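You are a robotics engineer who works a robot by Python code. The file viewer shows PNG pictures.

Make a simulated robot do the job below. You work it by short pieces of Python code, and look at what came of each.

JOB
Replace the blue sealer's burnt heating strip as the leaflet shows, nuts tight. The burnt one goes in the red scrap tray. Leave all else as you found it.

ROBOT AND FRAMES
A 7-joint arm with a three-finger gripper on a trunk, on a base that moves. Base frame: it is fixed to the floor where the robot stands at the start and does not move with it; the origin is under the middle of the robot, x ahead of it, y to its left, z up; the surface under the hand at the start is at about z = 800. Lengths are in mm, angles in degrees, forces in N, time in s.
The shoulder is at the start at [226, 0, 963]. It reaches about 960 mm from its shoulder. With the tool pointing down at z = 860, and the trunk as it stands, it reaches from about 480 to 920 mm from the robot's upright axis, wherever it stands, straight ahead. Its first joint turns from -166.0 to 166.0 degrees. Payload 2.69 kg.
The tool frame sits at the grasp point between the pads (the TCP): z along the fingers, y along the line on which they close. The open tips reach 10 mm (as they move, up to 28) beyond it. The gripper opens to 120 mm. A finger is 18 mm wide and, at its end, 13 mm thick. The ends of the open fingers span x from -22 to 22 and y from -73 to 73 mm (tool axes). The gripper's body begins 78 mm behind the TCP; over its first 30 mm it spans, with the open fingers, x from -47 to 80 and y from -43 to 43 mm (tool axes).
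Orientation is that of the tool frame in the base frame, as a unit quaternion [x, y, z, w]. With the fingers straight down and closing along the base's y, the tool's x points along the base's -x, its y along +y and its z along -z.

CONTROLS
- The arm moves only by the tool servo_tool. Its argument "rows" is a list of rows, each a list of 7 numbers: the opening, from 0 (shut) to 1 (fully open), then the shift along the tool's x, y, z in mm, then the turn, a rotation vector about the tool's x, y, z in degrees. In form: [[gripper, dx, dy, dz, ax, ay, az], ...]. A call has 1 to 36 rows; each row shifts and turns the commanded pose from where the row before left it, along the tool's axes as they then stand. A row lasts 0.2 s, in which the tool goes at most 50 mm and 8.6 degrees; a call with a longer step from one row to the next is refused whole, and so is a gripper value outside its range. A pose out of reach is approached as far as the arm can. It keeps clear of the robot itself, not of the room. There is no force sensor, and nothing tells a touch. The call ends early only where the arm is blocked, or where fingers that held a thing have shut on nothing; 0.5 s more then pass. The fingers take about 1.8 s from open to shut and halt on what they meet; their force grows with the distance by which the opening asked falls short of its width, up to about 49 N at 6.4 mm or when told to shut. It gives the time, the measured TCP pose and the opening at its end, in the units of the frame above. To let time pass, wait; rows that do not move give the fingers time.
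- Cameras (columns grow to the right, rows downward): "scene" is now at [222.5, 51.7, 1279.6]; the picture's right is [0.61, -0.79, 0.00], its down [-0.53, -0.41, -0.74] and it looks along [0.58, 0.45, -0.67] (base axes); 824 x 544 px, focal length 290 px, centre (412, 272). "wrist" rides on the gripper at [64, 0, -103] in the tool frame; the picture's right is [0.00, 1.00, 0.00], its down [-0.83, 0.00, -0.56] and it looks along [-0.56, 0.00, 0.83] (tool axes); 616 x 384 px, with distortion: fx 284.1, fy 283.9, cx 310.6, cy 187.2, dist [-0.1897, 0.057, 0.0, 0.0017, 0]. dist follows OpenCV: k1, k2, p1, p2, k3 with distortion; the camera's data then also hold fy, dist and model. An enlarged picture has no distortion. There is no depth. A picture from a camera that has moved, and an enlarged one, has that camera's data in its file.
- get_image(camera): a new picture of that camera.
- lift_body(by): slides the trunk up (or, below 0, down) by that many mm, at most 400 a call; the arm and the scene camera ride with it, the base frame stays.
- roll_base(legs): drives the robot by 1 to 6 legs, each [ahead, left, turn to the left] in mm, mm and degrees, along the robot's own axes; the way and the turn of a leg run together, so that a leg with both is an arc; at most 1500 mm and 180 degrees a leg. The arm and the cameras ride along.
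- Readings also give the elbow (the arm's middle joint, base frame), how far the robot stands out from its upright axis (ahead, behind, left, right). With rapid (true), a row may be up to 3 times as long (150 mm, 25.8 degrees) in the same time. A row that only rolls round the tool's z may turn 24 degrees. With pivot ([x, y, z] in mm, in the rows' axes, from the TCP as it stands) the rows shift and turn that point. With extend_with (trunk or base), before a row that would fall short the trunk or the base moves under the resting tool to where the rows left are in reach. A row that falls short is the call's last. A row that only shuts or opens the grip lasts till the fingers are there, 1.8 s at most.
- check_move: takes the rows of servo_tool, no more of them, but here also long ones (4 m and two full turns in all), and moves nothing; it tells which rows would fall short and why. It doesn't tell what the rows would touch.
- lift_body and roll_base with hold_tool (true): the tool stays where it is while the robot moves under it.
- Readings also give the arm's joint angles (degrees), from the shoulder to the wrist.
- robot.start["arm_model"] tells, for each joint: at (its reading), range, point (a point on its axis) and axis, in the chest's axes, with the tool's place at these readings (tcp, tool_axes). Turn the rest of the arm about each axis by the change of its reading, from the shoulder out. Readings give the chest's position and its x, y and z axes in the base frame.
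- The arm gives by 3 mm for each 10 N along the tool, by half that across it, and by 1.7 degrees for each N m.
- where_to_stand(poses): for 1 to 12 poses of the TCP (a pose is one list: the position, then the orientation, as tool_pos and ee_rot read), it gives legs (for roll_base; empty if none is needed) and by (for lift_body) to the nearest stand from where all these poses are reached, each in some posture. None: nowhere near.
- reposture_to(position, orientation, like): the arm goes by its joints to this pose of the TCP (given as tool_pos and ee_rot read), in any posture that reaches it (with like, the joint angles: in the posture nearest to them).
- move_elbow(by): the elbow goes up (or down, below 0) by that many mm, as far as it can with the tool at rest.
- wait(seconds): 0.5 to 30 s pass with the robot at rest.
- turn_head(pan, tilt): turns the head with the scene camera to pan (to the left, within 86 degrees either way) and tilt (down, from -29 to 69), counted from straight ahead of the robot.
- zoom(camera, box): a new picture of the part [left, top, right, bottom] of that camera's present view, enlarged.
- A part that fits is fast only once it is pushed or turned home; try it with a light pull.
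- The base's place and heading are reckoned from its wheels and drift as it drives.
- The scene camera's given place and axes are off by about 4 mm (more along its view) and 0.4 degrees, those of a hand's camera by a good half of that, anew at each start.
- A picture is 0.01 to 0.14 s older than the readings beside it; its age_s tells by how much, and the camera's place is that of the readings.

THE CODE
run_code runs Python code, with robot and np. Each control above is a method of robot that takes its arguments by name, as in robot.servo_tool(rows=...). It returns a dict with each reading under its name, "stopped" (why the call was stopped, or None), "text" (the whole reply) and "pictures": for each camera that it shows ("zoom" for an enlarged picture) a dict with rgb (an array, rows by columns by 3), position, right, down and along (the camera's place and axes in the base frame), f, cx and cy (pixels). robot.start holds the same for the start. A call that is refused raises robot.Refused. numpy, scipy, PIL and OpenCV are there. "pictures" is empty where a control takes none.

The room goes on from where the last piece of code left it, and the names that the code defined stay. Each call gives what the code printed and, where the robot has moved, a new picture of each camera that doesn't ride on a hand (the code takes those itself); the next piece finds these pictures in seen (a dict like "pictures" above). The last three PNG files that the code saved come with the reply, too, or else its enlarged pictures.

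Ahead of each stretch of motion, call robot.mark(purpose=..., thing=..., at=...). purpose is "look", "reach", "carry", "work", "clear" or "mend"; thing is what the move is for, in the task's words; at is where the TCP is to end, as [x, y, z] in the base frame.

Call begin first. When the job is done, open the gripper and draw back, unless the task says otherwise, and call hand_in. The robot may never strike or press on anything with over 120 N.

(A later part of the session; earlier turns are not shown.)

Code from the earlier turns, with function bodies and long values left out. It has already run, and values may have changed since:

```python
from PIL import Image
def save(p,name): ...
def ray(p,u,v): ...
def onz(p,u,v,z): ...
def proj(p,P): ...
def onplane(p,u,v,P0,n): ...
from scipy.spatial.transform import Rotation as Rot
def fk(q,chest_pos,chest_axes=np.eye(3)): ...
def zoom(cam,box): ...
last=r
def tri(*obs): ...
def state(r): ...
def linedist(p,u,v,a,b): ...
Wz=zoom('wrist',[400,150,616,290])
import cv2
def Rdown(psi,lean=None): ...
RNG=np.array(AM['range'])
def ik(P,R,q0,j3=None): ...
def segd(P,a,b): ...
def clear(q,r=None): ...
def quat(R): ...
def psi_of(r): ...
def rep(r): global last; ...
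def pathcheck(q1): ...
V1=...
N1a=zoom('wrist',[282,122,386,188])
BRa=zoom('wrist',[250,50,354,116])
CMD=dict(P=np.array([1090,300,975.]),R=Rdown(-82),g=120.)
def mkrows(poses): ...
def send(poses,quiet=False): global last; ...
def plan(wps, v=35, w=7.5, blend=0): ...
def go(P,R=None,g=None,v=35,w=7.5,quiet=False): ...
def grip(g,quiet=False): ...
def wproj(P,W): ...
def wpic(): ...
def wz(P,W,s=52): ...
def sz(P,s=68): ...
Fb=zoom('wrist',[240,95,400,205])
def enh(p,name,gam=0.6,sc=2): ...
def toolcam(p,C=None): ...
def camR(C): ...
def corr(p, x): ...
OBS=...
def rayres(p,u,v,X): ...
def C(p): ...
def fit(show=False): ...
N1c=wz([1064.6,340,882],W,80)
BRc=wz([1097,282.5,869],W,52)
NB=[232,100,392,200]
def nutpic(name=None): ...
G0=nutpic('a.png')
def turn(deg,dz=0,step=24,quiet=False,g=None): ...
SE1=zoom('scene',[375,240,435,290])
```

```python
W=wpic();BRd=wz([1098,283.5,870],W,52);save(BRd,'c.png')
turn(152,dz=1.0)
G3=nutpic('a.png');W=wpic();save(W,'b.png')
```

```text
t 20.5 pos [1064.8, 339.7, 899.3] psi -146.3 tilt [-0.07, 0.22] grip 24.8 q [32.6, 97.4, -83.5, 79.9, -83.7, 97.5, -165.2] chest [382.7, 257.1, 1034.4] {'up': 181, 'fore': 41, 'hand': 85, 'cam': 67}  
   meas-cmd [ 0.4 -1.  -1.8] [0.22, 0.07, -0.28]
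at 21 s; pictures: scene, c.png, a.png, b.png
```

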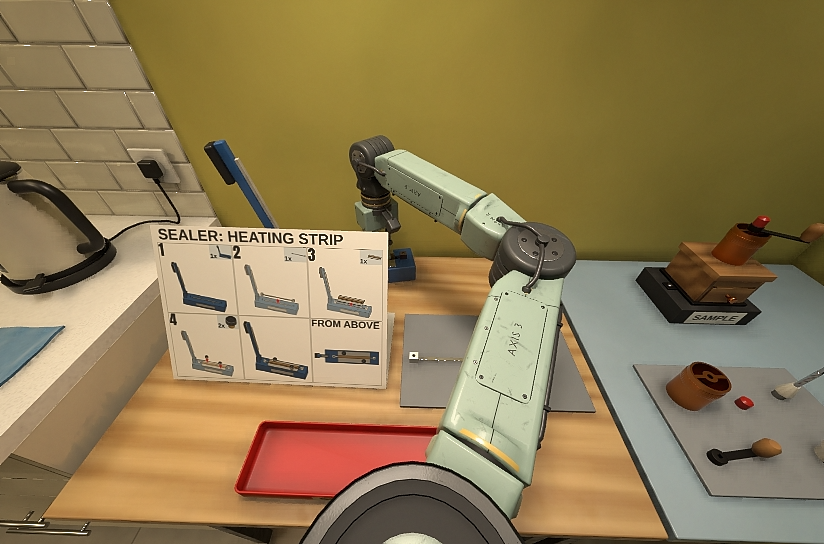

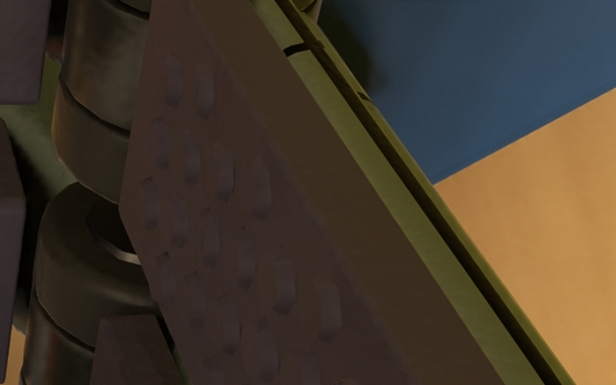

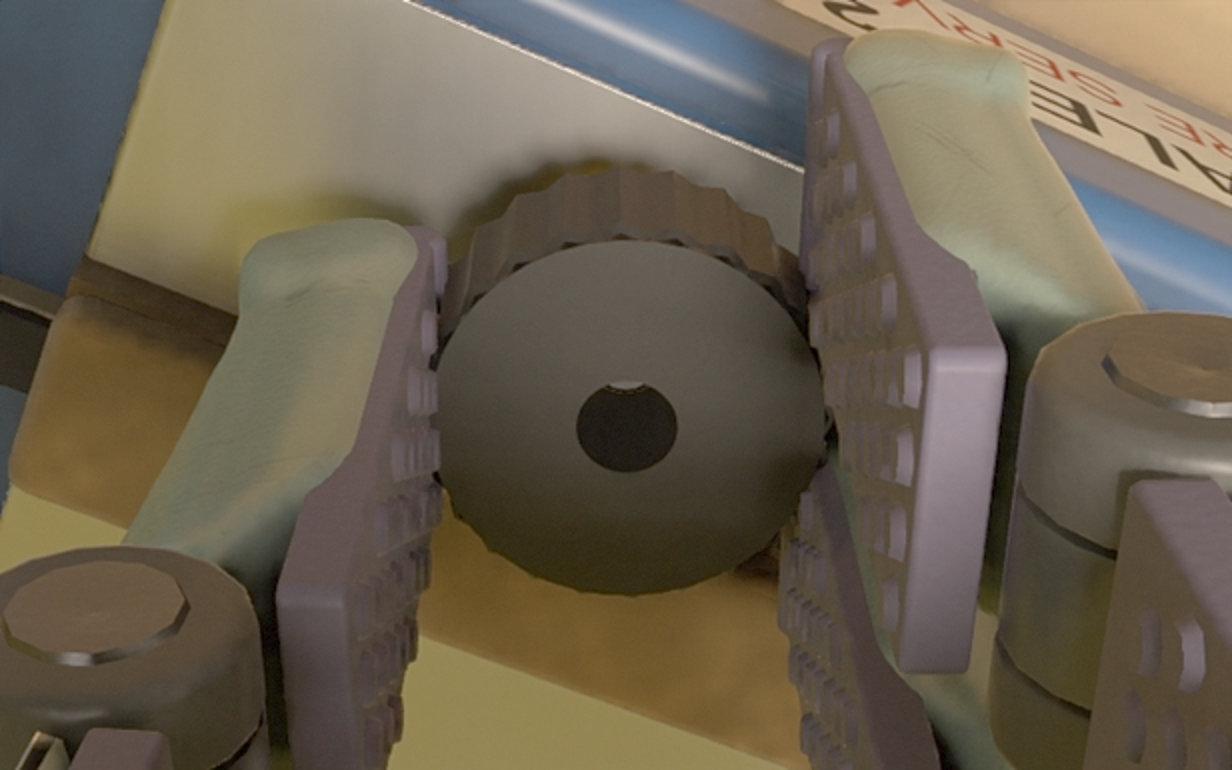

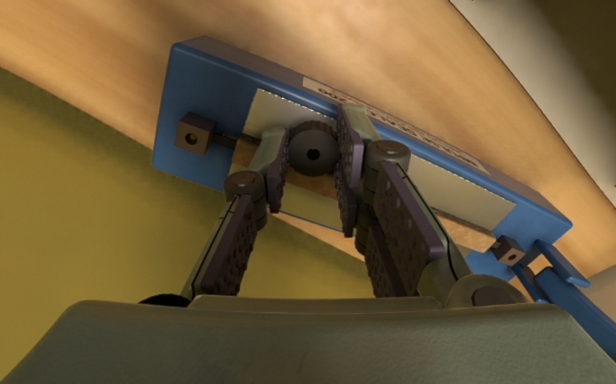

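```python
def gray(p): return cv2.cvtColor(p['rgb'],cv2.COLOR_RGB2GRAY).astype(np.float32)
def shift(p0,p1,box,m=60):
    l,t,r_,b=box;A=gray(p0)[t:b,l:r_];l2,t2=max(l-m,0),max(t-m,0);B=gray(p1)[t2:b+m,l2:r_+m]
    M=cv2.matchTemplate(B,A,cv2.TM_CCOEFF_NORMED);_,s,_,(x,y)=cv2.minMaxLoc(M)
    def sub(a,b,c): return 0.5*(a-c)/(a-2*b+c)
    dx=sub(*M[y,x-1:x+2]) if 0<x<M.shape[1]-1 else 0;dy=sub(*M[y-1:y+2,x]) if 0<y<M.shape[0]-1 else 0
    return np.array([x+dx+l2-l,y+dy+t2-t]),round(s,2)
BB=[140,100,244,165]
B0=zoom('wrist',BB)
L=zoom('wrist',[290,60,510,200]);Image.fromarray(L['rgb'][::-1,::-1]).save('b.png')
go(CMD['P']+[0,0,2])
B1=zoom('wrist',BB);print(shift(B0,B1,(220,130,400,310)),B0['position'],B1['position'],state(last)[1])
print('expected if free',proj(B0,[1098,283.5,868])-proj(B0,[1098,283.5,870]))
G4=nutpic('a.png')
```

```text
t 20.9 pos [1064.8, 339.7, 899.3] psi -146.3 tilt [-0.07, 0.22] grip 24.8 q [32.6, 97.4, -83.5, 79.9, -83.7, 97.5, -165.2] chest [384.1, 256.1, 1033.2] {'up': 181, 'fore': 41, 'hand': 86, 'cam': 69}  
   meas-cmd [ 0.4 -1.  -3.8] [0.22, 0.07, -0.28]
(array([-0.1, -0.6], dtype=float32), 0.99) [1011.8  304.  1004.1] [1011.8  304.  1004.1] [1066.8  340.2  899.2]
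expected if free [ 7.5 -8.3]
at 21 s; pictures: scene, b.png, a.png
```

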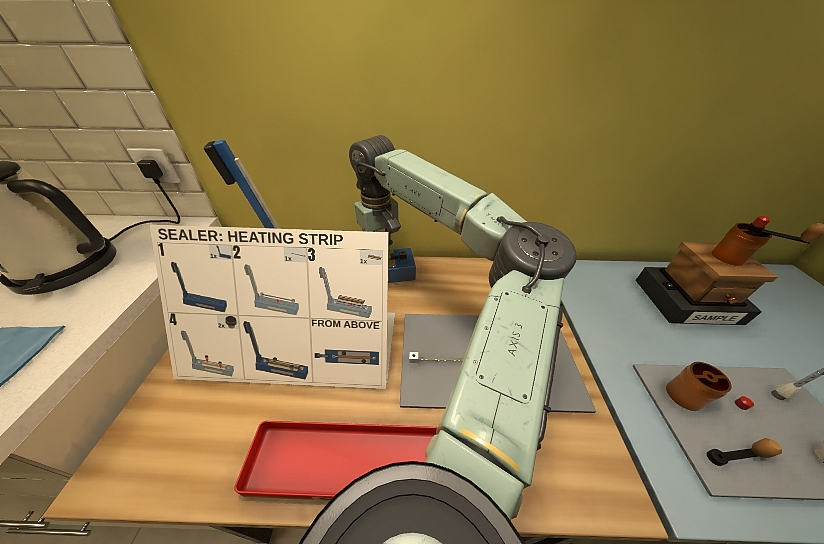

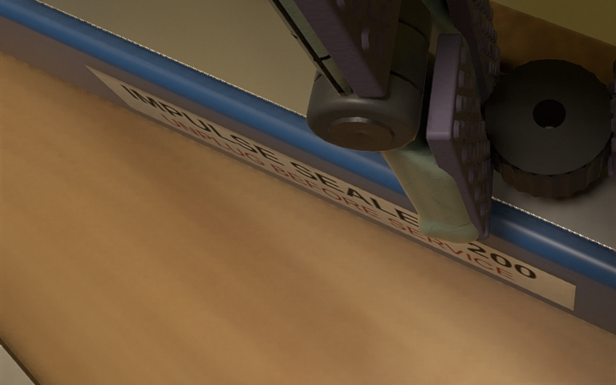

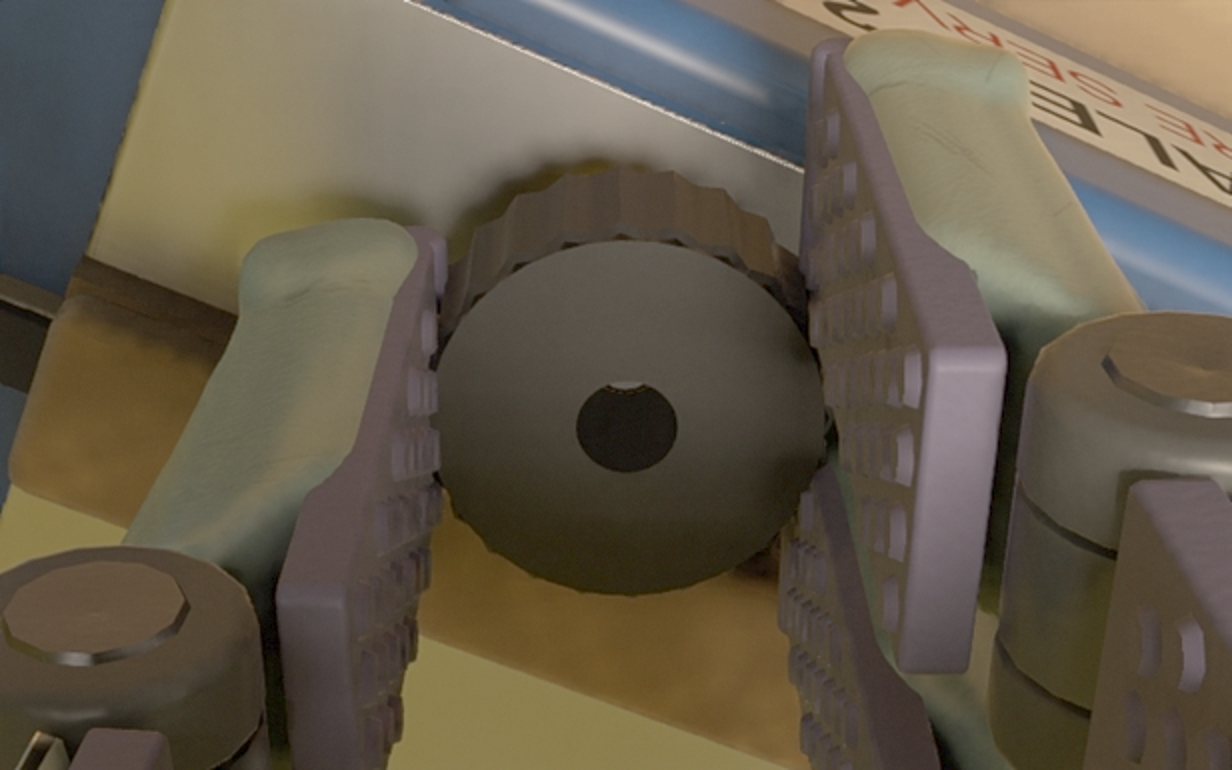

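```python
save(zoom('wrist',[400,150,616,384]),'c.png')
def rewind(deg,P,g=37):
    P=np.array(P,float)
    n=int(np.ceil(abs(deg)/24-1e-9));R0=CMD['R']
    poses=[(P,R0,CMD['g'])] if np.linalg.norm(P-CMD['P'])>0.05 else []
    poses+=[(P,R0,g)]+[(P,Rot.from_rotvec([0,0,np.radians(deg*(i+1)/n)]).as_matrix()@R0,g) for i in range(n)]
    return send(poses)
N1=CMD['P'].copy();N1[2]=899.5;print(N1)
rewind(-335,N1+[0,0,1.0])
G5=nutpic('a.png')
```

```text
[1064.4  340.7  899.5]
t 24.8 pos [1065.5, 340.2, 901.1] psi -121.3 tilt [0.1, 0.06] grip 36.5 q [31.9, 112.0, -101.2, 80.1, -66.3, 83.4, 166.3] chest [383.2, 255.2, 1034.9] {'up': 203, 'fore': 58, 'hand': 85, 'cam': 87}  
   meas-cmd [ 1.1 -0.5  0.6] [0.06, -0.1, -0.33]
at 25 s; pictures: scene, c.png, a.png
```

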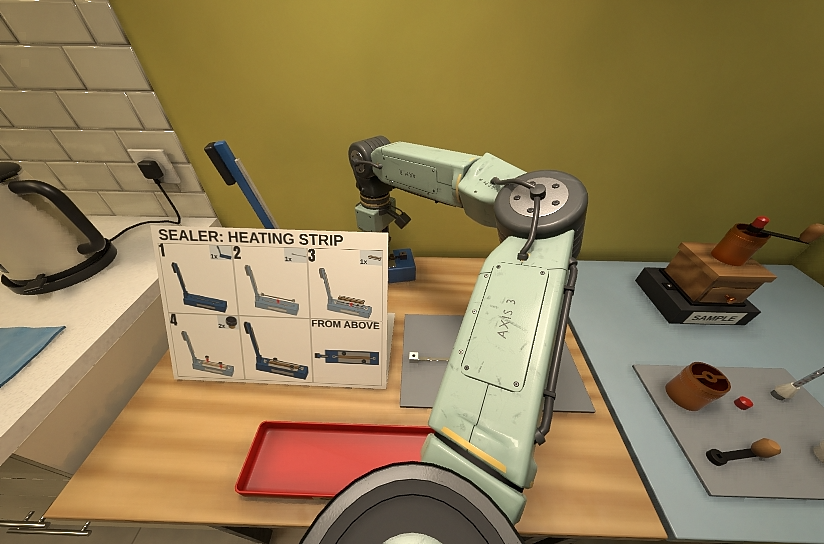

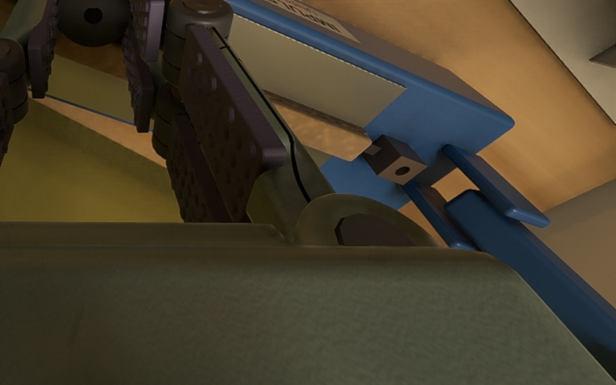

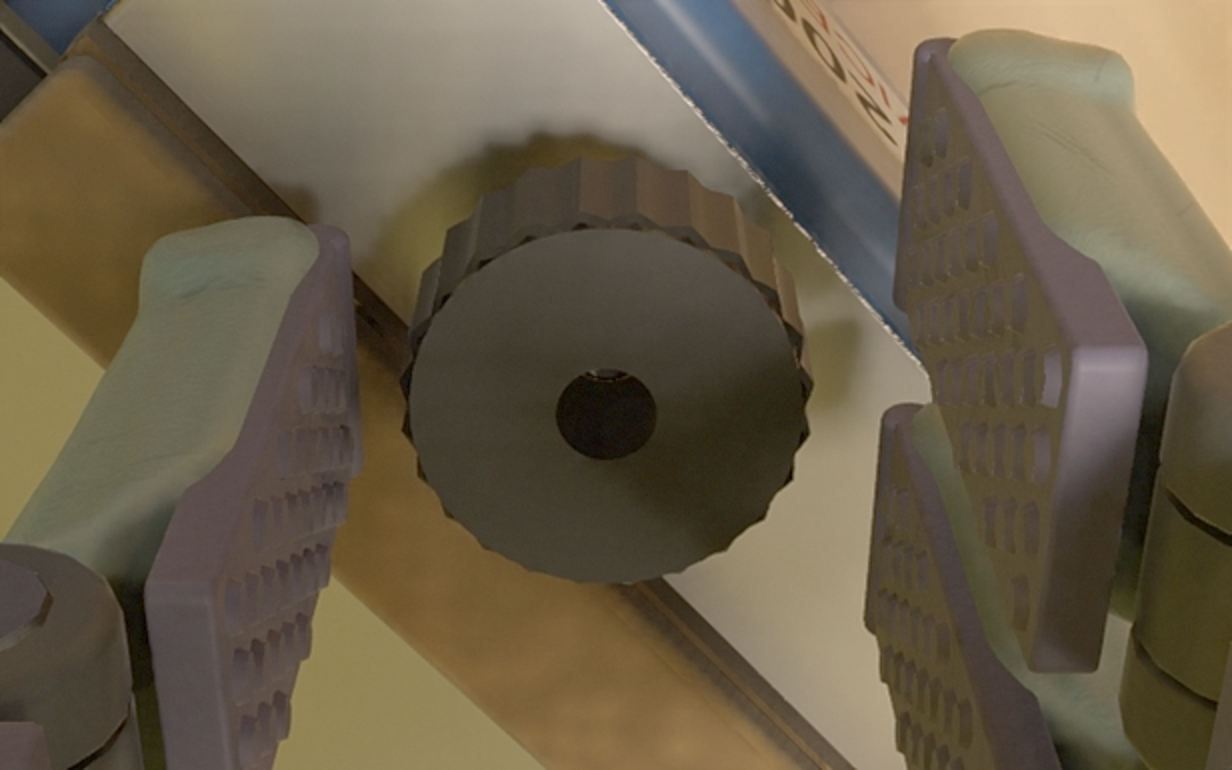

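```python
grip(17,True)
turn(335,dz=3.5)
B2=zoom('wrist',BB);print(shift(B0,B2,(220,130,400,310)),B2['position'],state(last)[1])
G6=nutpic('a.png')
for j3 in (-130,-115,-100,-90,-80,-70):
    q,e=ik(np.array([1088,465.5,899.5]),Rdown(30),np.array([10,110,-100,60,-70,80,10.]),j3);print(q,clear(q))
```

```text
t 29.2 pos [1064.4, 340.1, 902.0] psi -145.9 tilt [-0.14, 0.08] grip 25.2 q [32.5, 97.4, -83.3, 79.8, -83.8, 97.9, -165.6] chest [383.7, 255.1, 1034.8] {'up': 182, 'fore': 43, 'hand': 86, 'cam': 67}  
   meas-cmd [ 0.  -0.6 -2. ] [0.08, 0.14, 0.08]
(array([ 7.7, -8.3], dtype=float32), 0.99) [1011.6  303.9 1005.6] [1066.1  338.9  902.4]
[   5.6  121.7 -129.9   64.2  -42.6   74.8   10.5] {'up': 140, 'fore': 64, 'hand': 104, 'cam': 190}
[  10.4  115.  -115.    64.2  -56.4   80.8   15.7] {'up': 118, 'fore': 50, 'hand': 104, 'cam': 190}
[  13.2  106.7 -100.    64.2  -70.7   88.6   19.6] {'up': 95, 'fore': 27, 'hand': 104, 'cam': 190}
[ 13.7 100.6 -90.1  64.2 -80.4  94.5  21.2] {'up': 80, 'fore': 7, 'hand': 104, 'cam': 190}
[ 13.2  94.3 -80.1  64.2 -90.4 100.8  21.7] {'up': 65, 'fore': -15, 'hand': 104, 'cam': 190}
[  11.6   88.3  -70.1   64.2 -100.6  107.    21.1] {'up': 47, 'fore': -37, 'hand': 104, 'cam': 190}
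at 29 s; pictures: scene, a.png
```

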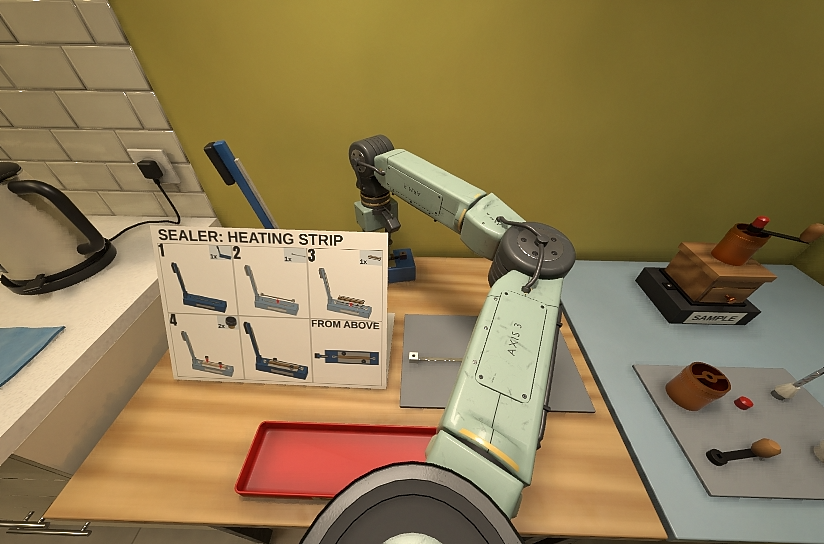

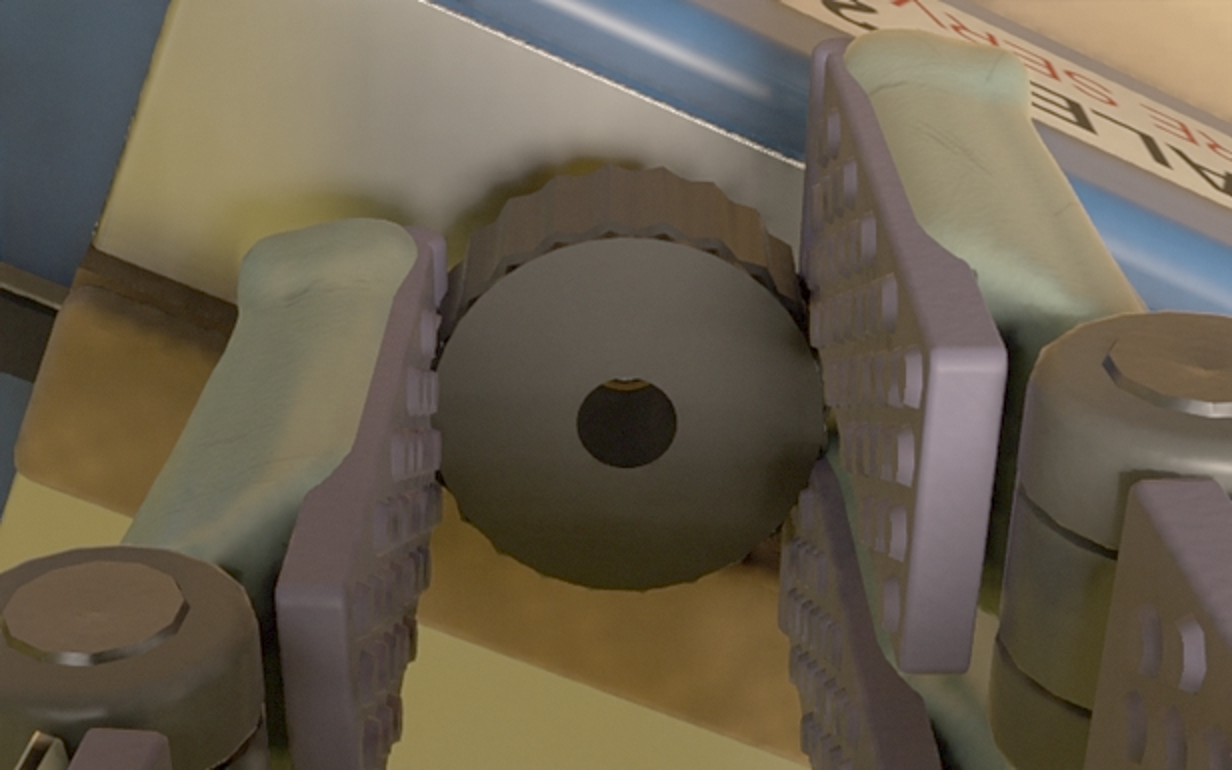

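```python
rewind(-335,N1+[0,0,1.6])
grip(17,True)
turn(335,dz=4.2)
B3=zoom('wrist',BB);s,_=shift(B0,B3,(220,130,400,310));print(s,_, 'rise',s@[7.5,-8.3]/(7.5**2+8.3**2)*2,'cmd',CMD['P'][2]-900.3,B3['position'],state(last)[1])
G7=nutpic('a.png')
```

```text
t 33.2 pos [1064.9, 341.7, 899.5] psi -121.1 tilt [0.04, 0.16] grip 36.7 q [32.2, 111.0, -100.1, 80.3, -67.4, 84.1, 166.5] chest [383.3, 255.2, 1034.5] {'up': 202, 'fore': 56, 'hand': 84, 'cam': 87}  
   meas-cmd [ 0.5  1.  -1.6] [0.16, -0.04, -0.08]
t 37.7 pos [1064.8, 341.5, 900.1] psi -146.2 tilt [-0.03, 0.11] grip 25.0 q [32.5, 97.1, -83.1, 79.9, -84.0, 98.0, -165.3] chest [383.3, 256.8, 1033.7] {'up': 180, 'fore': 40, 'hand': 85, 'cam': 67}  
   meas-cmd [ 0.4  0.8 -5.2] [0.11, 0.03, -0.17]
[ 5.5 -3.3] 0.99 rise 1.088157655027931 cmd 5.000000000000114 [1011.6  302.8 1004.2] [1065.2  341.2  899.9]
at 38 s; pictures: scene, a.png
```

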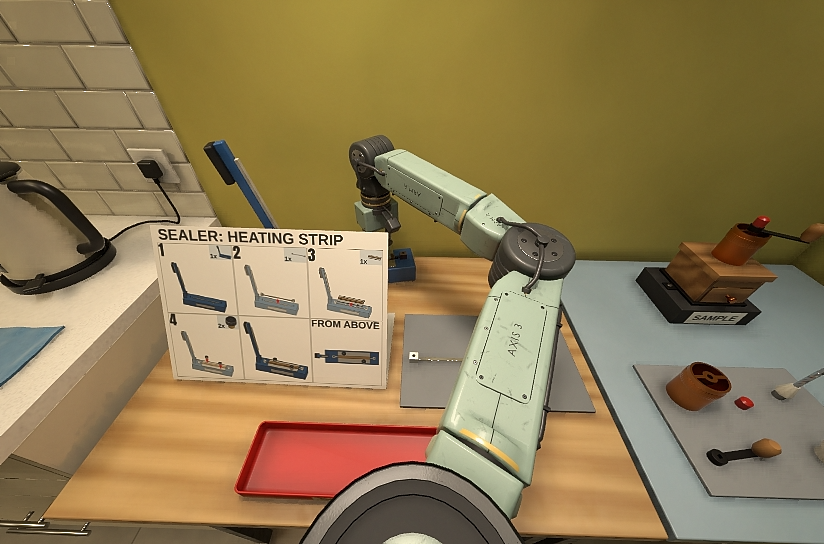

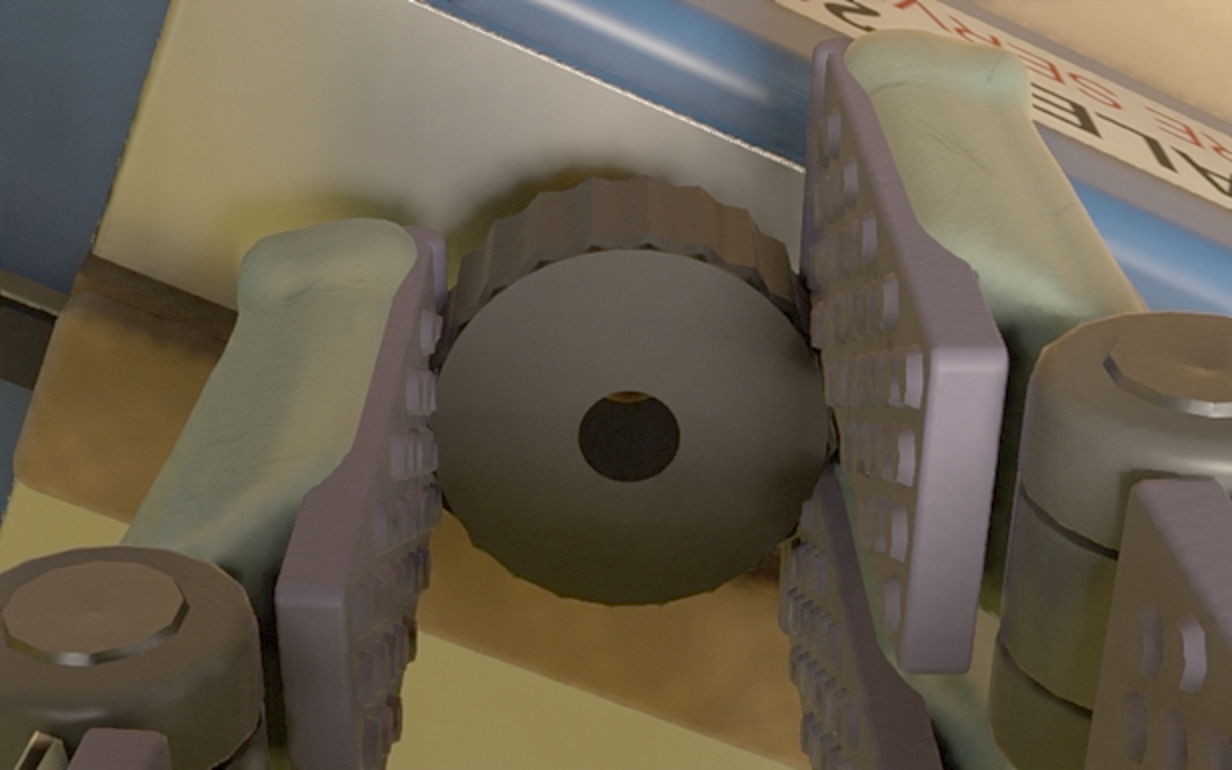

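```python
def rise():
    B=zoom('wrist',BB);s,sc=shift(B0,B,(220,130,400,310));v=s@[7.5,-8.3]/(7.5**2+8.3**2)*2
    print(s,sc,'rise %.1f cmd %.1f'%(v,CMD['P'][2]-900.3),B['position'],state(last)[1]);return v
rewind(-335,N1+[0,0,2.6])
grip(17,True)
turn(335,dz=4.0)
rise()
G8=nutpic('a.png');save(zoom('scene',[375,240,435,290]),'b.png')
```

```text
t 41.9 pos [1066.2, 340.2, 900.1] psi -121.2 tilt [0.2, 0.11] grip 36.6 q [32.4, 110.6, -99.3, 80.3, -68.1, 84.7, 166.6] chest [382.5, 256.3, 1034.2] {'up': 202, 'fore': 56, 'hand': 83, 'cam': 86}  
   meas-cmd [ 1.8 -0.5 -2. ] [0.11, -0.2, -0.18]
t 46.4 pos [1065.8, 339.4, 901.7] psi -146.2 tilt [-0.33, -0.1] grip 25.2 q [32.3, 96.5, -82.1, 79.6, -84.8, 99.2, -165.2] chest [384.8, 257.1, 1033.9] {'up': 177, 'fore': 41, 'hand': 87, 'cam': 68}  
   meas-cmd [ 1.4 -1.3 -4.4] [-0.1, 0.33, -0.17]
[11.2 -2.7] 0.98 rise 1.7 cmd 5.8 [1011.9  304.1 1006.5] [1066.7  340.4  902.3]
at 46 s; pictures: scene, a.png, b.png
```

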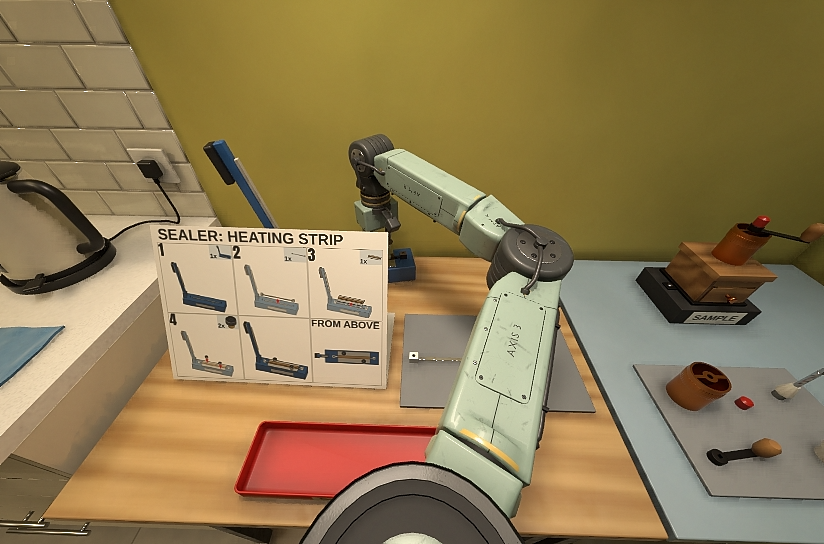

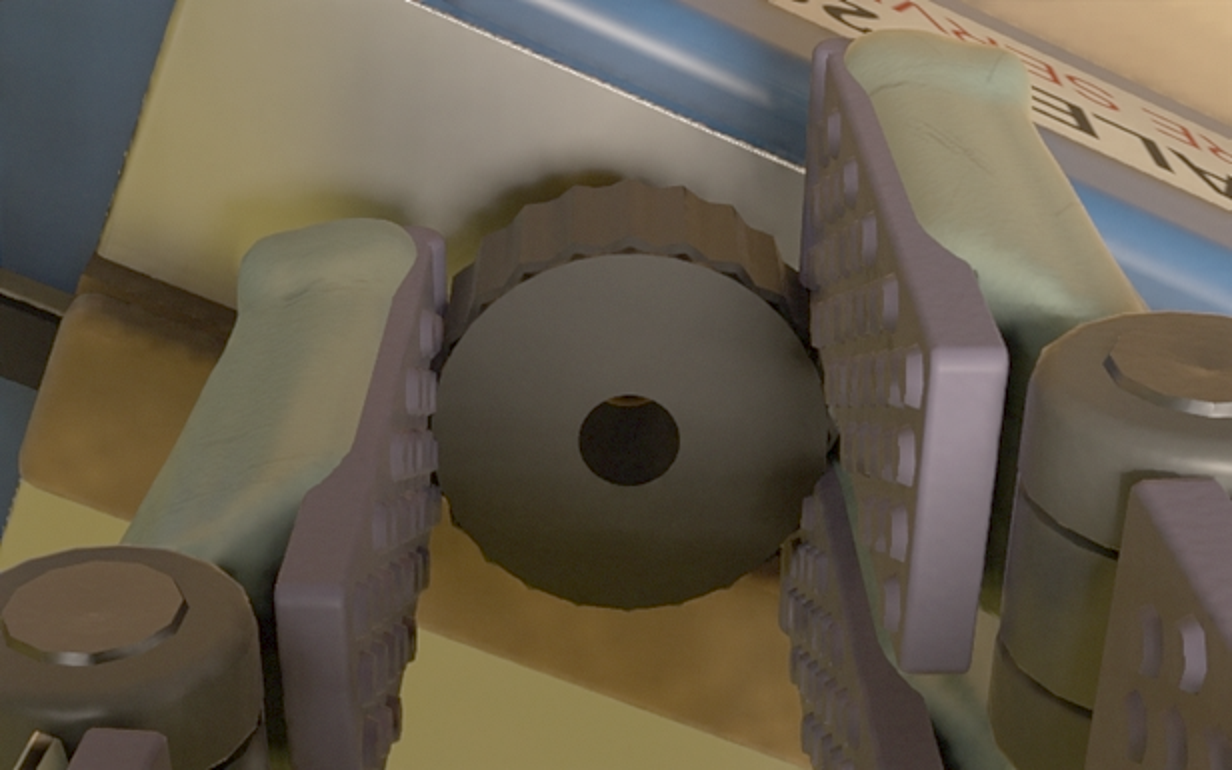

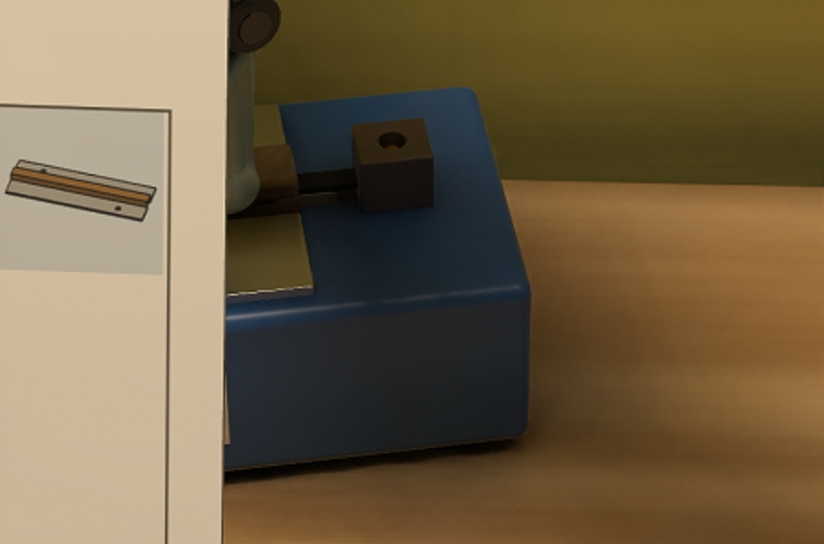

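```python
def nutv(G):
    g_=gray(G)[170:270,270:360];m=(g_<(np.median(g_)+g_.min())/2).astype(np.uint8)
    n,lab,st,cen=cv2.connectedComponentsWithStats(m);k=1+np.argmax(st[1:,4]);x,y,w,h,_=st[k]
    return 270+x+w/2,170+y+h-22.7
print([nutv(G) for G in (G0,G3,G6,G7,G8)])
k1=4
for i in range(2):
    z0=1.2*k1-0.7
    rewind(-335,N1+[0,0,z0])
    grip(17,True)
    turn(335,dz=4.5);k1+=1
    v=rise();G=nutpic('a.png');print(k1,nutv(G),'nut abs',v+(nutv(G)[1]-213)/3.5)
    if v+(nutv(G)[1]-213)/3.5>1.27*(k1-1)+1.6: print('free?');break
```

```text
[(np.float64(312.0), np.float64(217.3)), (np.float64(313.5), np.float64(213.3)), (np.float64(313.5), np.float64(211.3)), (np.float64(314.5), np.float64(218.3)), (np.float64(315.0), np.float64(220.3))]
t 50.3 pos [1063.7, 340.4, 901.4] psi -121.2 tilt [0.0, 0.0] grip 36.7 q [32.4, 110.1, -98.4, 80.0, -68.7, 85.6, 166.8] chest [384.3, 257.0, 1033.8] {'up': 199, 'fore': 57, 'hand': 86, 'cam': 88}  
   meas-cmd [-0.7 -0.3 -2.2] [0.0, 0.0, -0.18]
t 54.7 pos [1064.7, 339.8, 906.7] psi -146.2 tilt [0.0, 0.0] grip 25.4 q [32.5, 97.2, -82.3, 79.8, -84.1, 98.8, -165.3] chest [384.3, 257.0, 1033.8] {'up': 180, 'fore': 44, 'hand': 86, 'cam': 66}  
   meas-cmd [ 0.3 -0.9 -1.4] [0.0, 0.0, -0.17]
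[ 23.  -19.1] 0.97 rise 5.3 cmd 7.8 [1011.   305.1 1010.2] [1065.9  340.7  906.7]
5 (np.float64(314.0), np.float64(218.3)) nut abs 6.817320814485213
free?
at 55 s; pictures: scene, a.png
```

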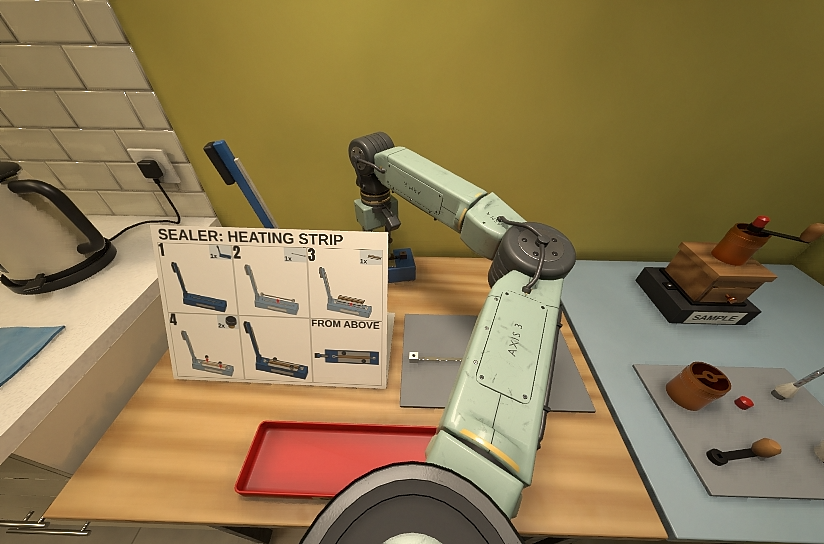

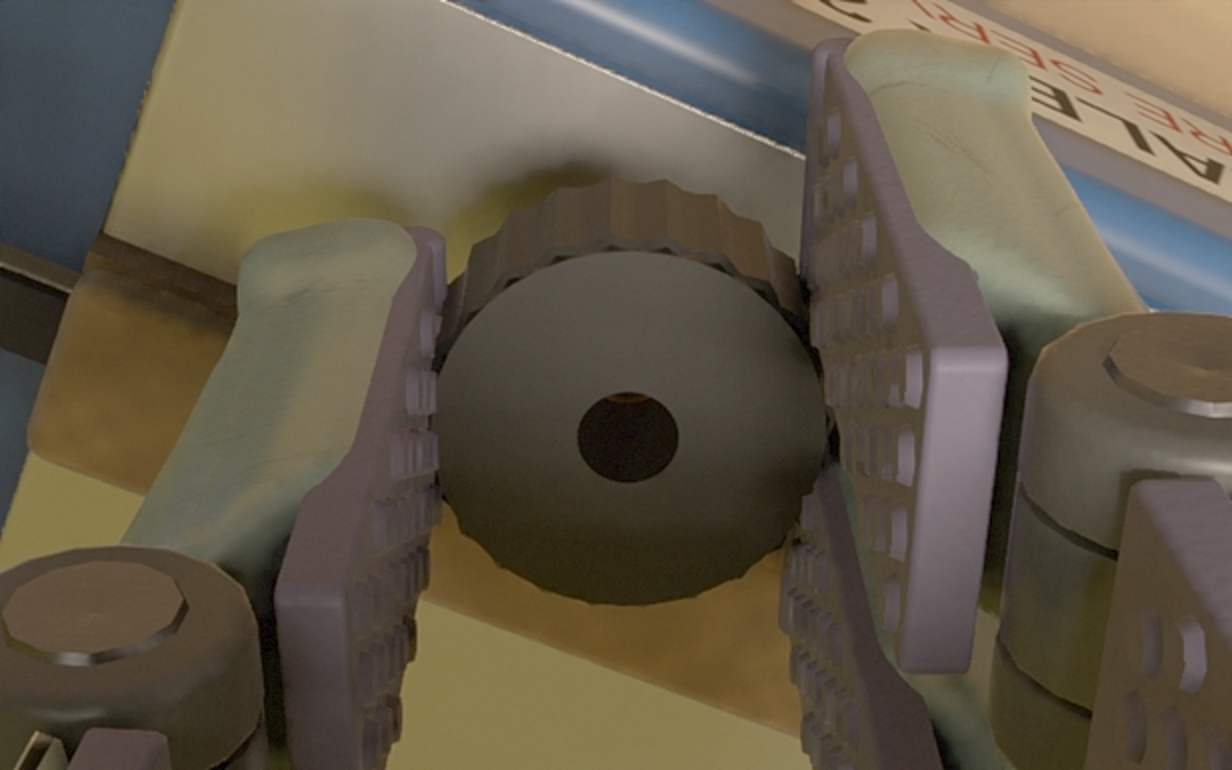

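```python
robot.mark(purpose='carry',thing='near nut',at=[1005,205,845])
NUT1_FREE=dict(P=CMD['P'].copy(),R=CMD['R'].copy(),tp=last['tool_pos'],B=zoom('wrist',BB))
go(CMD['P']+[0,0,4]);v=rise()
if v>8:
    go(CMD['P']+[0,0,30],v=15)
    W=wpic();save(W,'a.png');ST1=wz([1064.7,340,868],W,70);enh(ST1,'b.png')
def jac(q):
    cp,ca=np.array(last['chest position']),last['chest axes'];_,t,T=fk(q,cp,ca);J=np.zeros((6,7))
    for i in range(7):
        d=np.zeros(7);d[i]=0.01;_,t2,T2=fk(q+d,cp,ca);J[:,i]=np.r_[t2-t,np.degrees(Rot.from_matrix(T2@T.T).as_rotvec())]/0.01
    return t,T,J
def sim(poses,q=None,sub=2):
    q=np.array(last['joint angles'] if q is None else q,float);out=[]
    for P,R,g in poses:
        for k in (0.33,0.5,1,1):
            t,T,J=jac(q);e=k*np.r_[P-t,np.degrees(Rot.from_matrix(R@T.T).as_rotvec())]
            dq=np.linalg.pinv(J)@e;bad=(q+dq<RNG[:,0])|(q+dq>RNG[:,1])
            if bad.any():
                fix=np.where(bad,np.clip(q+dq,RNG[:,0],RNG[:,1])-q,0);J2=J.copy();J2[:,bad]=0;dq=fix+np.linalg.pinv(J2)@(e-J@fix)
            q=q+dq
        out.append(q.copy())
    return out
def minclear(qs):
    cs=[clear(q) for q in qs];return {k:min(c[k] for c in cs) for k in cs[0]}
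qs=sim([(N1,Rdown(-121+335*i/14),0) for i in range(15)],[32.4,110.1,-98.4,80.0,-68.7,85.6,166.8]);print(qs[-1])
P2=np.array([1088,465.5,899.5])
q,e=ik(P2,Rdown(-128),np.array([5,120,-130,60,-40,75,165.]),-133);print(q,e)
qs=sim([(P2,Rdown(-128+345*i/15),0) for i in range(16)],q)
for q in qs[::3]:print(q,clear(q))
print('plate corner',tri((C(BRa),561,313),(C(Fb),92.5,7),(C(G3),44,127.5),(C(G0),49.5,46)))
```

```text
t 55.2 pos [1065.7, 340.1, 910.3] psi -146.2 tilt [0.0, 0.0] grip 25.4 q [32.3, 97.5, -82.1, 79.2, -83.9, 99.1, -165.6] chest [382.8, 256.2, 1033.3] {'up': 180, 'fore': 46, 'hand': 86, 'cam': 65}  
   meas-cmd [ 1.3 -0.6 -1.8] [0.0, 0.0, -0.17]
[ 38.6 -40.1] 0.96 rise 9.9 cmd 11.8 [1012.6  304.7 1014.8] [1065.8  339.5  910.4]
t 56.1 pos [1065.3, 340.4, 942.6] psi -146.2 tilt [0.0, 0.0] grip 25.4 q [31.5, 100.0, -80.4, 77.4, -82.1, 101.4, -166.1] chest [382.8, 256.2, 1033.3] {'up': 180, 'fore': 62, 'hand': 85, 'cam': 63}  
   meas-cmd [ 0.9 -0.3  0.5] [0.0, 0.0, -0.17]
[  32.5   96.3  -82.2   80.2  -85.1   98.7 -165.2]
[   4.4  122.9 -133.    64.   -39.7   73.9  167.1] 1.1825770936985845e-05
[   4.4  122.9 -133.    64.   -39.7   73.9  167.1] {'up': 144, 'fore': 65, 'hand': 103, 'cam': 99}
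[   8.3  118.5 -122.1   64.   -49.6   77.8  102.1] {'up': 129, 'fore': 57, 'hand': 103, 'cam': 170}
[  10.9  114.1 -113.    64.   -58.1   81.9   36.1] {'up': 114, 'fore': 47, 'hand': 104, 'cam': 198}
[  12.4  110.  -105.6   63.9  -65.2   85.6  -30.9] {'up': 103, 'fore': 36, 'hand': 104, 'cam': 146}
[ 13.2 106.6 -99.7  63.9 -70.9  88.9 -98.5] {'up': 94, 'fore': 26, 'hand': 104, 'cam': 82}
[  13.6  103.8  -95.2   64.   -75.3   91.5 -166.7] {'up': 87, 'fore': 17, 'hand': 103, 'cam': 87}
plate corner (array([1069.4,  300.2,  893.9]), [11.4, 5.3, 5.9, 2.9])
at 56 s; pictures: scene, a.png, b.png
```

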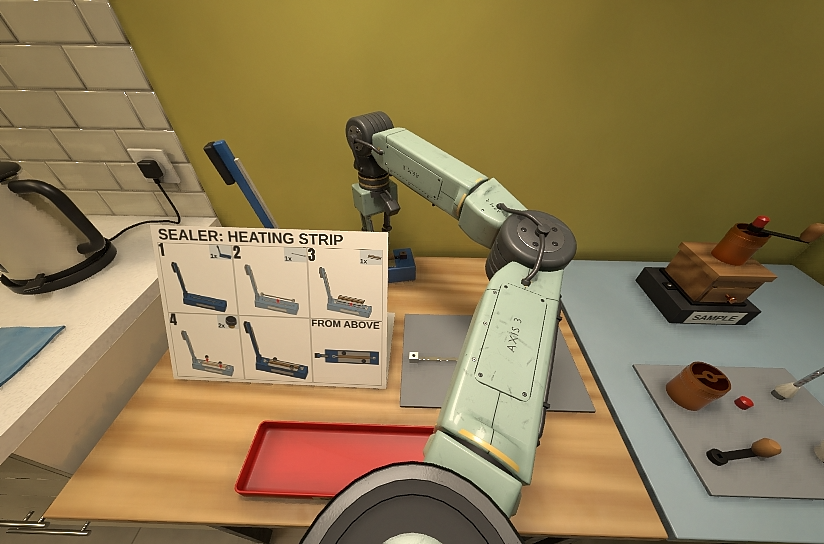

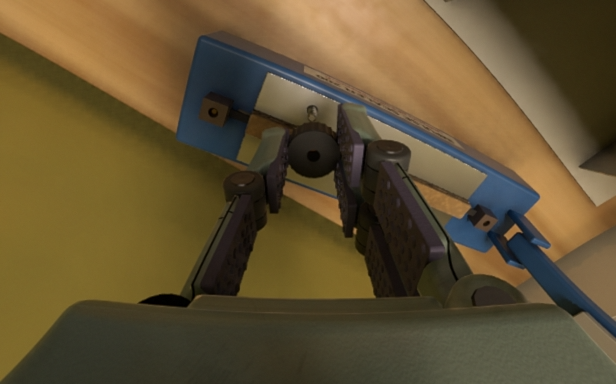

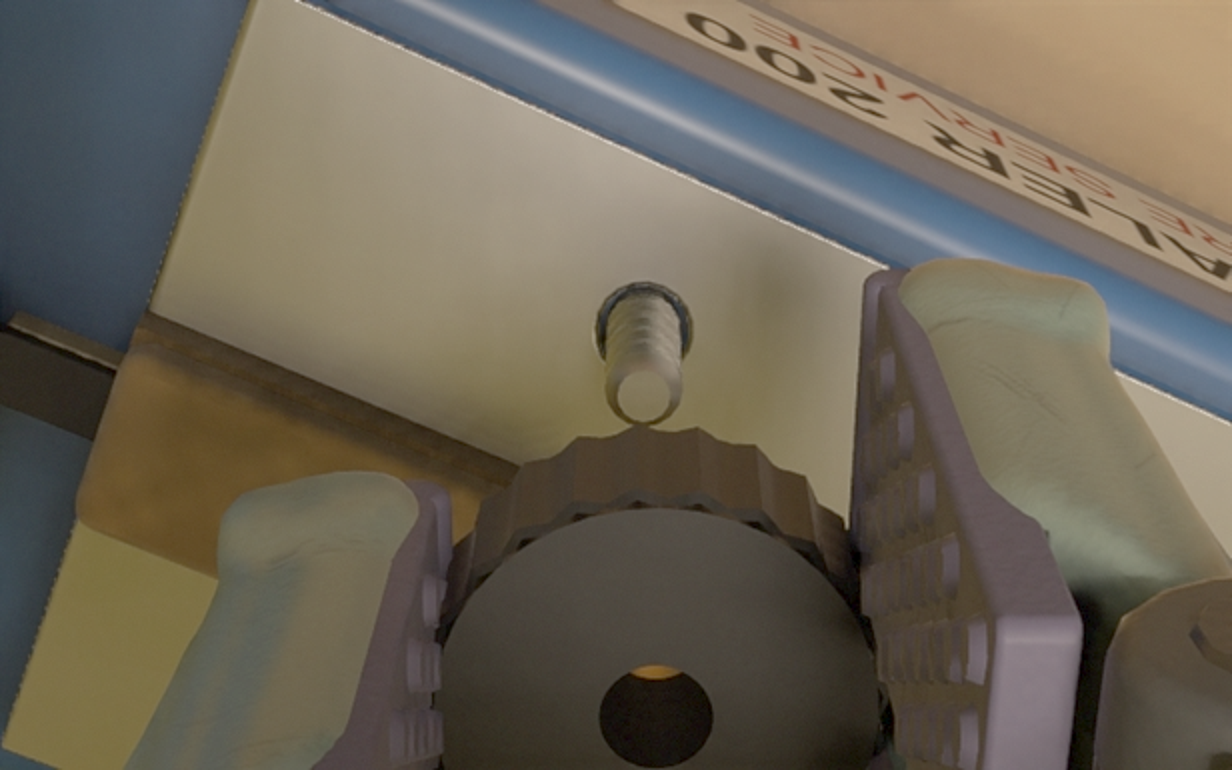

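```python
print('plate corner',tri((C(BRa),378,323),(C(Fb),92.5,7),(C(G3),44,127.5),(C(G0),49.5,46),(C(ST1),74,154.5)))
print('stud top',[onz(C(ST1),321.5,198.5,z) for z in (870,873,876)],'hole',[onz(C(ST1),321.5,163.5,z) for z in (853,855,857)])
NUT1_UP=dict(P=CMD['P'].copy(),R=CMD['R'].copy(),tp=last['tool_pos'])
def path(wps,v=35,w=24,blend=1):
    # wps: (P, psi (continuous), g[, v]) with the tool upright
    R0=CMD['R'];psi0=CMD.get('psi')
    Ps=[CMD['P']];ps=[psi0];gs=[CMD['g']];ts=[0]
    for wp in wps:
        P,ps_,g=wp[:3];vv=wp[3] if len(wp)>3 else v
        P=np.array(P,float);ps_=ps[-1] if ps_ is None else ps_;g=gs[-1] if g is None else g
        d=max(np.linalg.norm(P-Ps[-1])/vv,abs(ps_-ps[-1])/w,abs(g-gs[-1])/14,0.2)
        Ps.append(P);ps.append(ps_);gs.append(g);ts.append(ts[-1]+int(np.ceil(d-1e-6)))
    t=np.arange(1,ts[-1]+1);A=np.c_[np.array(Ps),ps]
    X=np.array([np.interp(t,ts,A[:,k]) for k in range(4)]).T
    for _ in range(blend):
        Y=np.vstack([A[0],X]);X[:-1]=0.25*Y[:-2]+0.5*Y[1:-1]+0.25*Y[2:]
    return [(X[i,:3],Rdown(X[i,3]),float(np.interp(t[i],ts,gs))) for i in range(len(t))]
def curpsi():
    p=np.degrees(np.arctan2(CMD['R'][1,0],CMD['R'][0,0]));ref=35-last['joint angles'][6]
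    CMD['psi']=p+360*round((ref-p)/360);return CMD['psi']
_path=path
def path(*a,**k):
    curpsi();return _path(*a,**k)
print(curpsi())
PK1=np.array([1010,190.])
po=path([([1040,225,930],110,None),([PK1[0],PK1[1],862],20,None)])
qs=sim(po);print(len(po),qs[-1],minclear(qs))
if min(minclear(qs).values())>35:
    send(po);W=wpic();save(W,'a.png');SP=sz([1010,190,820]);save(SP,'b.png')
```

```text
plate corner (array([1085.9,  306.4,  857.1]), [0.8, 0.6, 0.3, 0.5, 0.7])
stud top [array([1064.6,  341.2,  870. ]), array([1063.7,  340.6,  873. ]), array([1062.8,  340. ,  876. ])] hole [array([1064.7,  341.3,  853. ]), array([1064.1,  340.9,  855. ]), array([1063.6,  340.5,  857. ])]
214.0
9 [ 55.9 102.2 -91.7  95.8 -78.   87.1  19.7] {'up': 201, 'fore': 72, 'hand': 74, 'cam': 42}
Traceback (most recent call last):
  File "code33", line 30, in <module>
    send(po);W=wpic();save(W,'a.png');SP=sz([1010,190,820]);save(SP,'b.png')
    ~~~~^^^^
  File "code16", line 13, in send
    ch=poses[i:i+36];r=robot.servo_tool(rows=mkrows(ch))
                       ~~~~~~~~~~~~~~~~^^^^^^^^^^^^^^^^^
Refused: row 1 steps farther than a row can; nothing moved
at 56 s; pictures: scene
```

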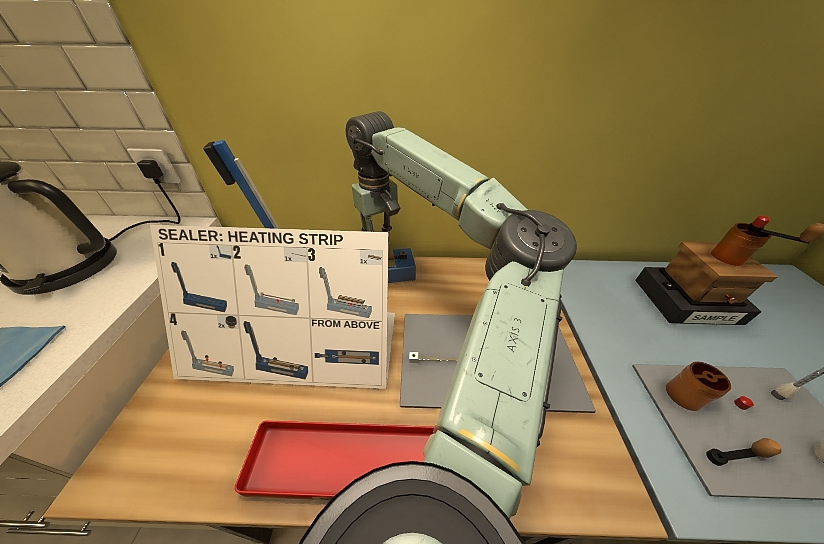

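```python
def path(wps,v=35,w=8.4,blend=1):
    curpsi();return _path(wps,v,w,blend)
PK1=np.array([1015,185.])
po=path([([1045,225,930],205,None),([PK1[0],PK1[1],862],200,None)])
qs=sim(po);print(len(po),qs[-1],minclear(qs))
if min(minclear(qs).values())>35:
    send(po);W=wpic();save(W,'a.png');SP=sz([1010,190,820]);save(SP,'b.png')
```

```text
7 [  55.3   93.   -83.5   94.5  -86.5   96.3 -160.1] {'up': 203, 'fore': 73, 'hand': 77, 'cam': 59}
t 58.0 pos [1017.4, 185.1, 859.8] psi -160.1 tilt [0.0, 0.0] grip 25.4 q [54.9, 92.3, -83.2, 94.0, -87.2, 96.6, -160.2] chest [382.8, 256.2, 1033.8] {'up': 271, 'fore': 105, 'hand': 94, 'cam': 128}  
   meas-cmd [ 2.4  0.1 -2.2] [0.0, 0.0, -0.08]
at 58 s; pictures: scene, a.png, b.png
```

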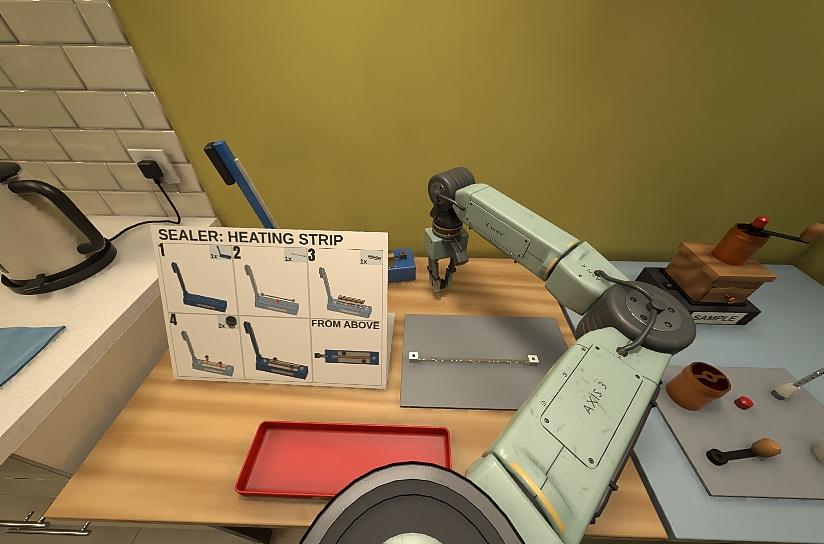

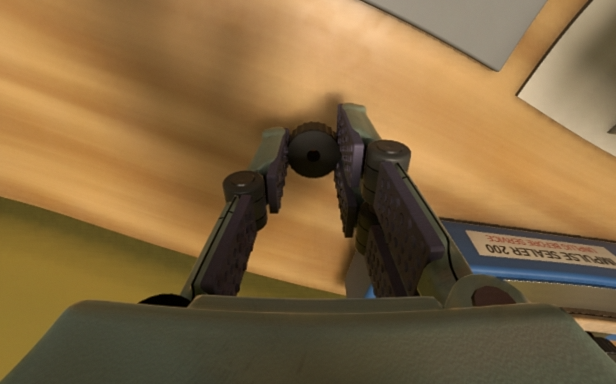

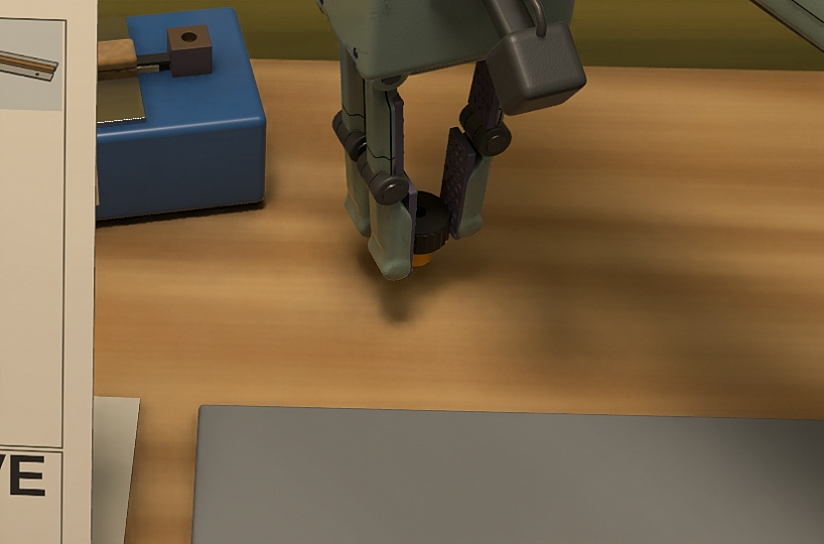

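```python
Kw=np.array([[284.1,0,310.6],[0,283.9,187.2],[0,0,1]]);Dw=np.array([-0.1897,0.057,0,0.0017,0])
def raw(p,u,v):
    x=cv2.undistortPointsIter(np.array([[[u,v]]],float),Kw,Dw,None,None,(3,100,1e-9)).ravel()
    q=C(p);q.update(f=1.,fy=1.,cx=0,cy=0);return q,x[0],x[1]
print('leaflet base corner',tri(raw(W,516,95),raw(V1[0],445,104)))
print('mat corner',tri(raw(W,499,68),raw(V1[0],460,83),raw(Wz,461,126)))
go([PK1[0],PK1[1],846],v=8)
SP1=sz([1010,190,820],40);save(SP1,'a.png')
```

```text
leaflet base corner (array([948.8, 298.6, 801.8]), [0.3, 0.3])
mat corner (array([939.9, 276.4, 802.4]), [0.6, 2.0, 2.3])
t 58.8 pos [1015.9, 186.3, 845.5] psi -160.1 tilt [-0.11, -0.02] grip 25.4 q [55.2, 91.2, -84.4, 94.7, -88.4, 95.5, -160.0] chest [382.8, 256.2, 1033.8] {'up': 270, 'fore': 101, 'hand': 93, 'cam': 132}  
   meas-cmd [ 0.9  1.3 -0.5] [-0.02, 0.11, -0.08]
at 59 s; pictures: scene, a.png
```

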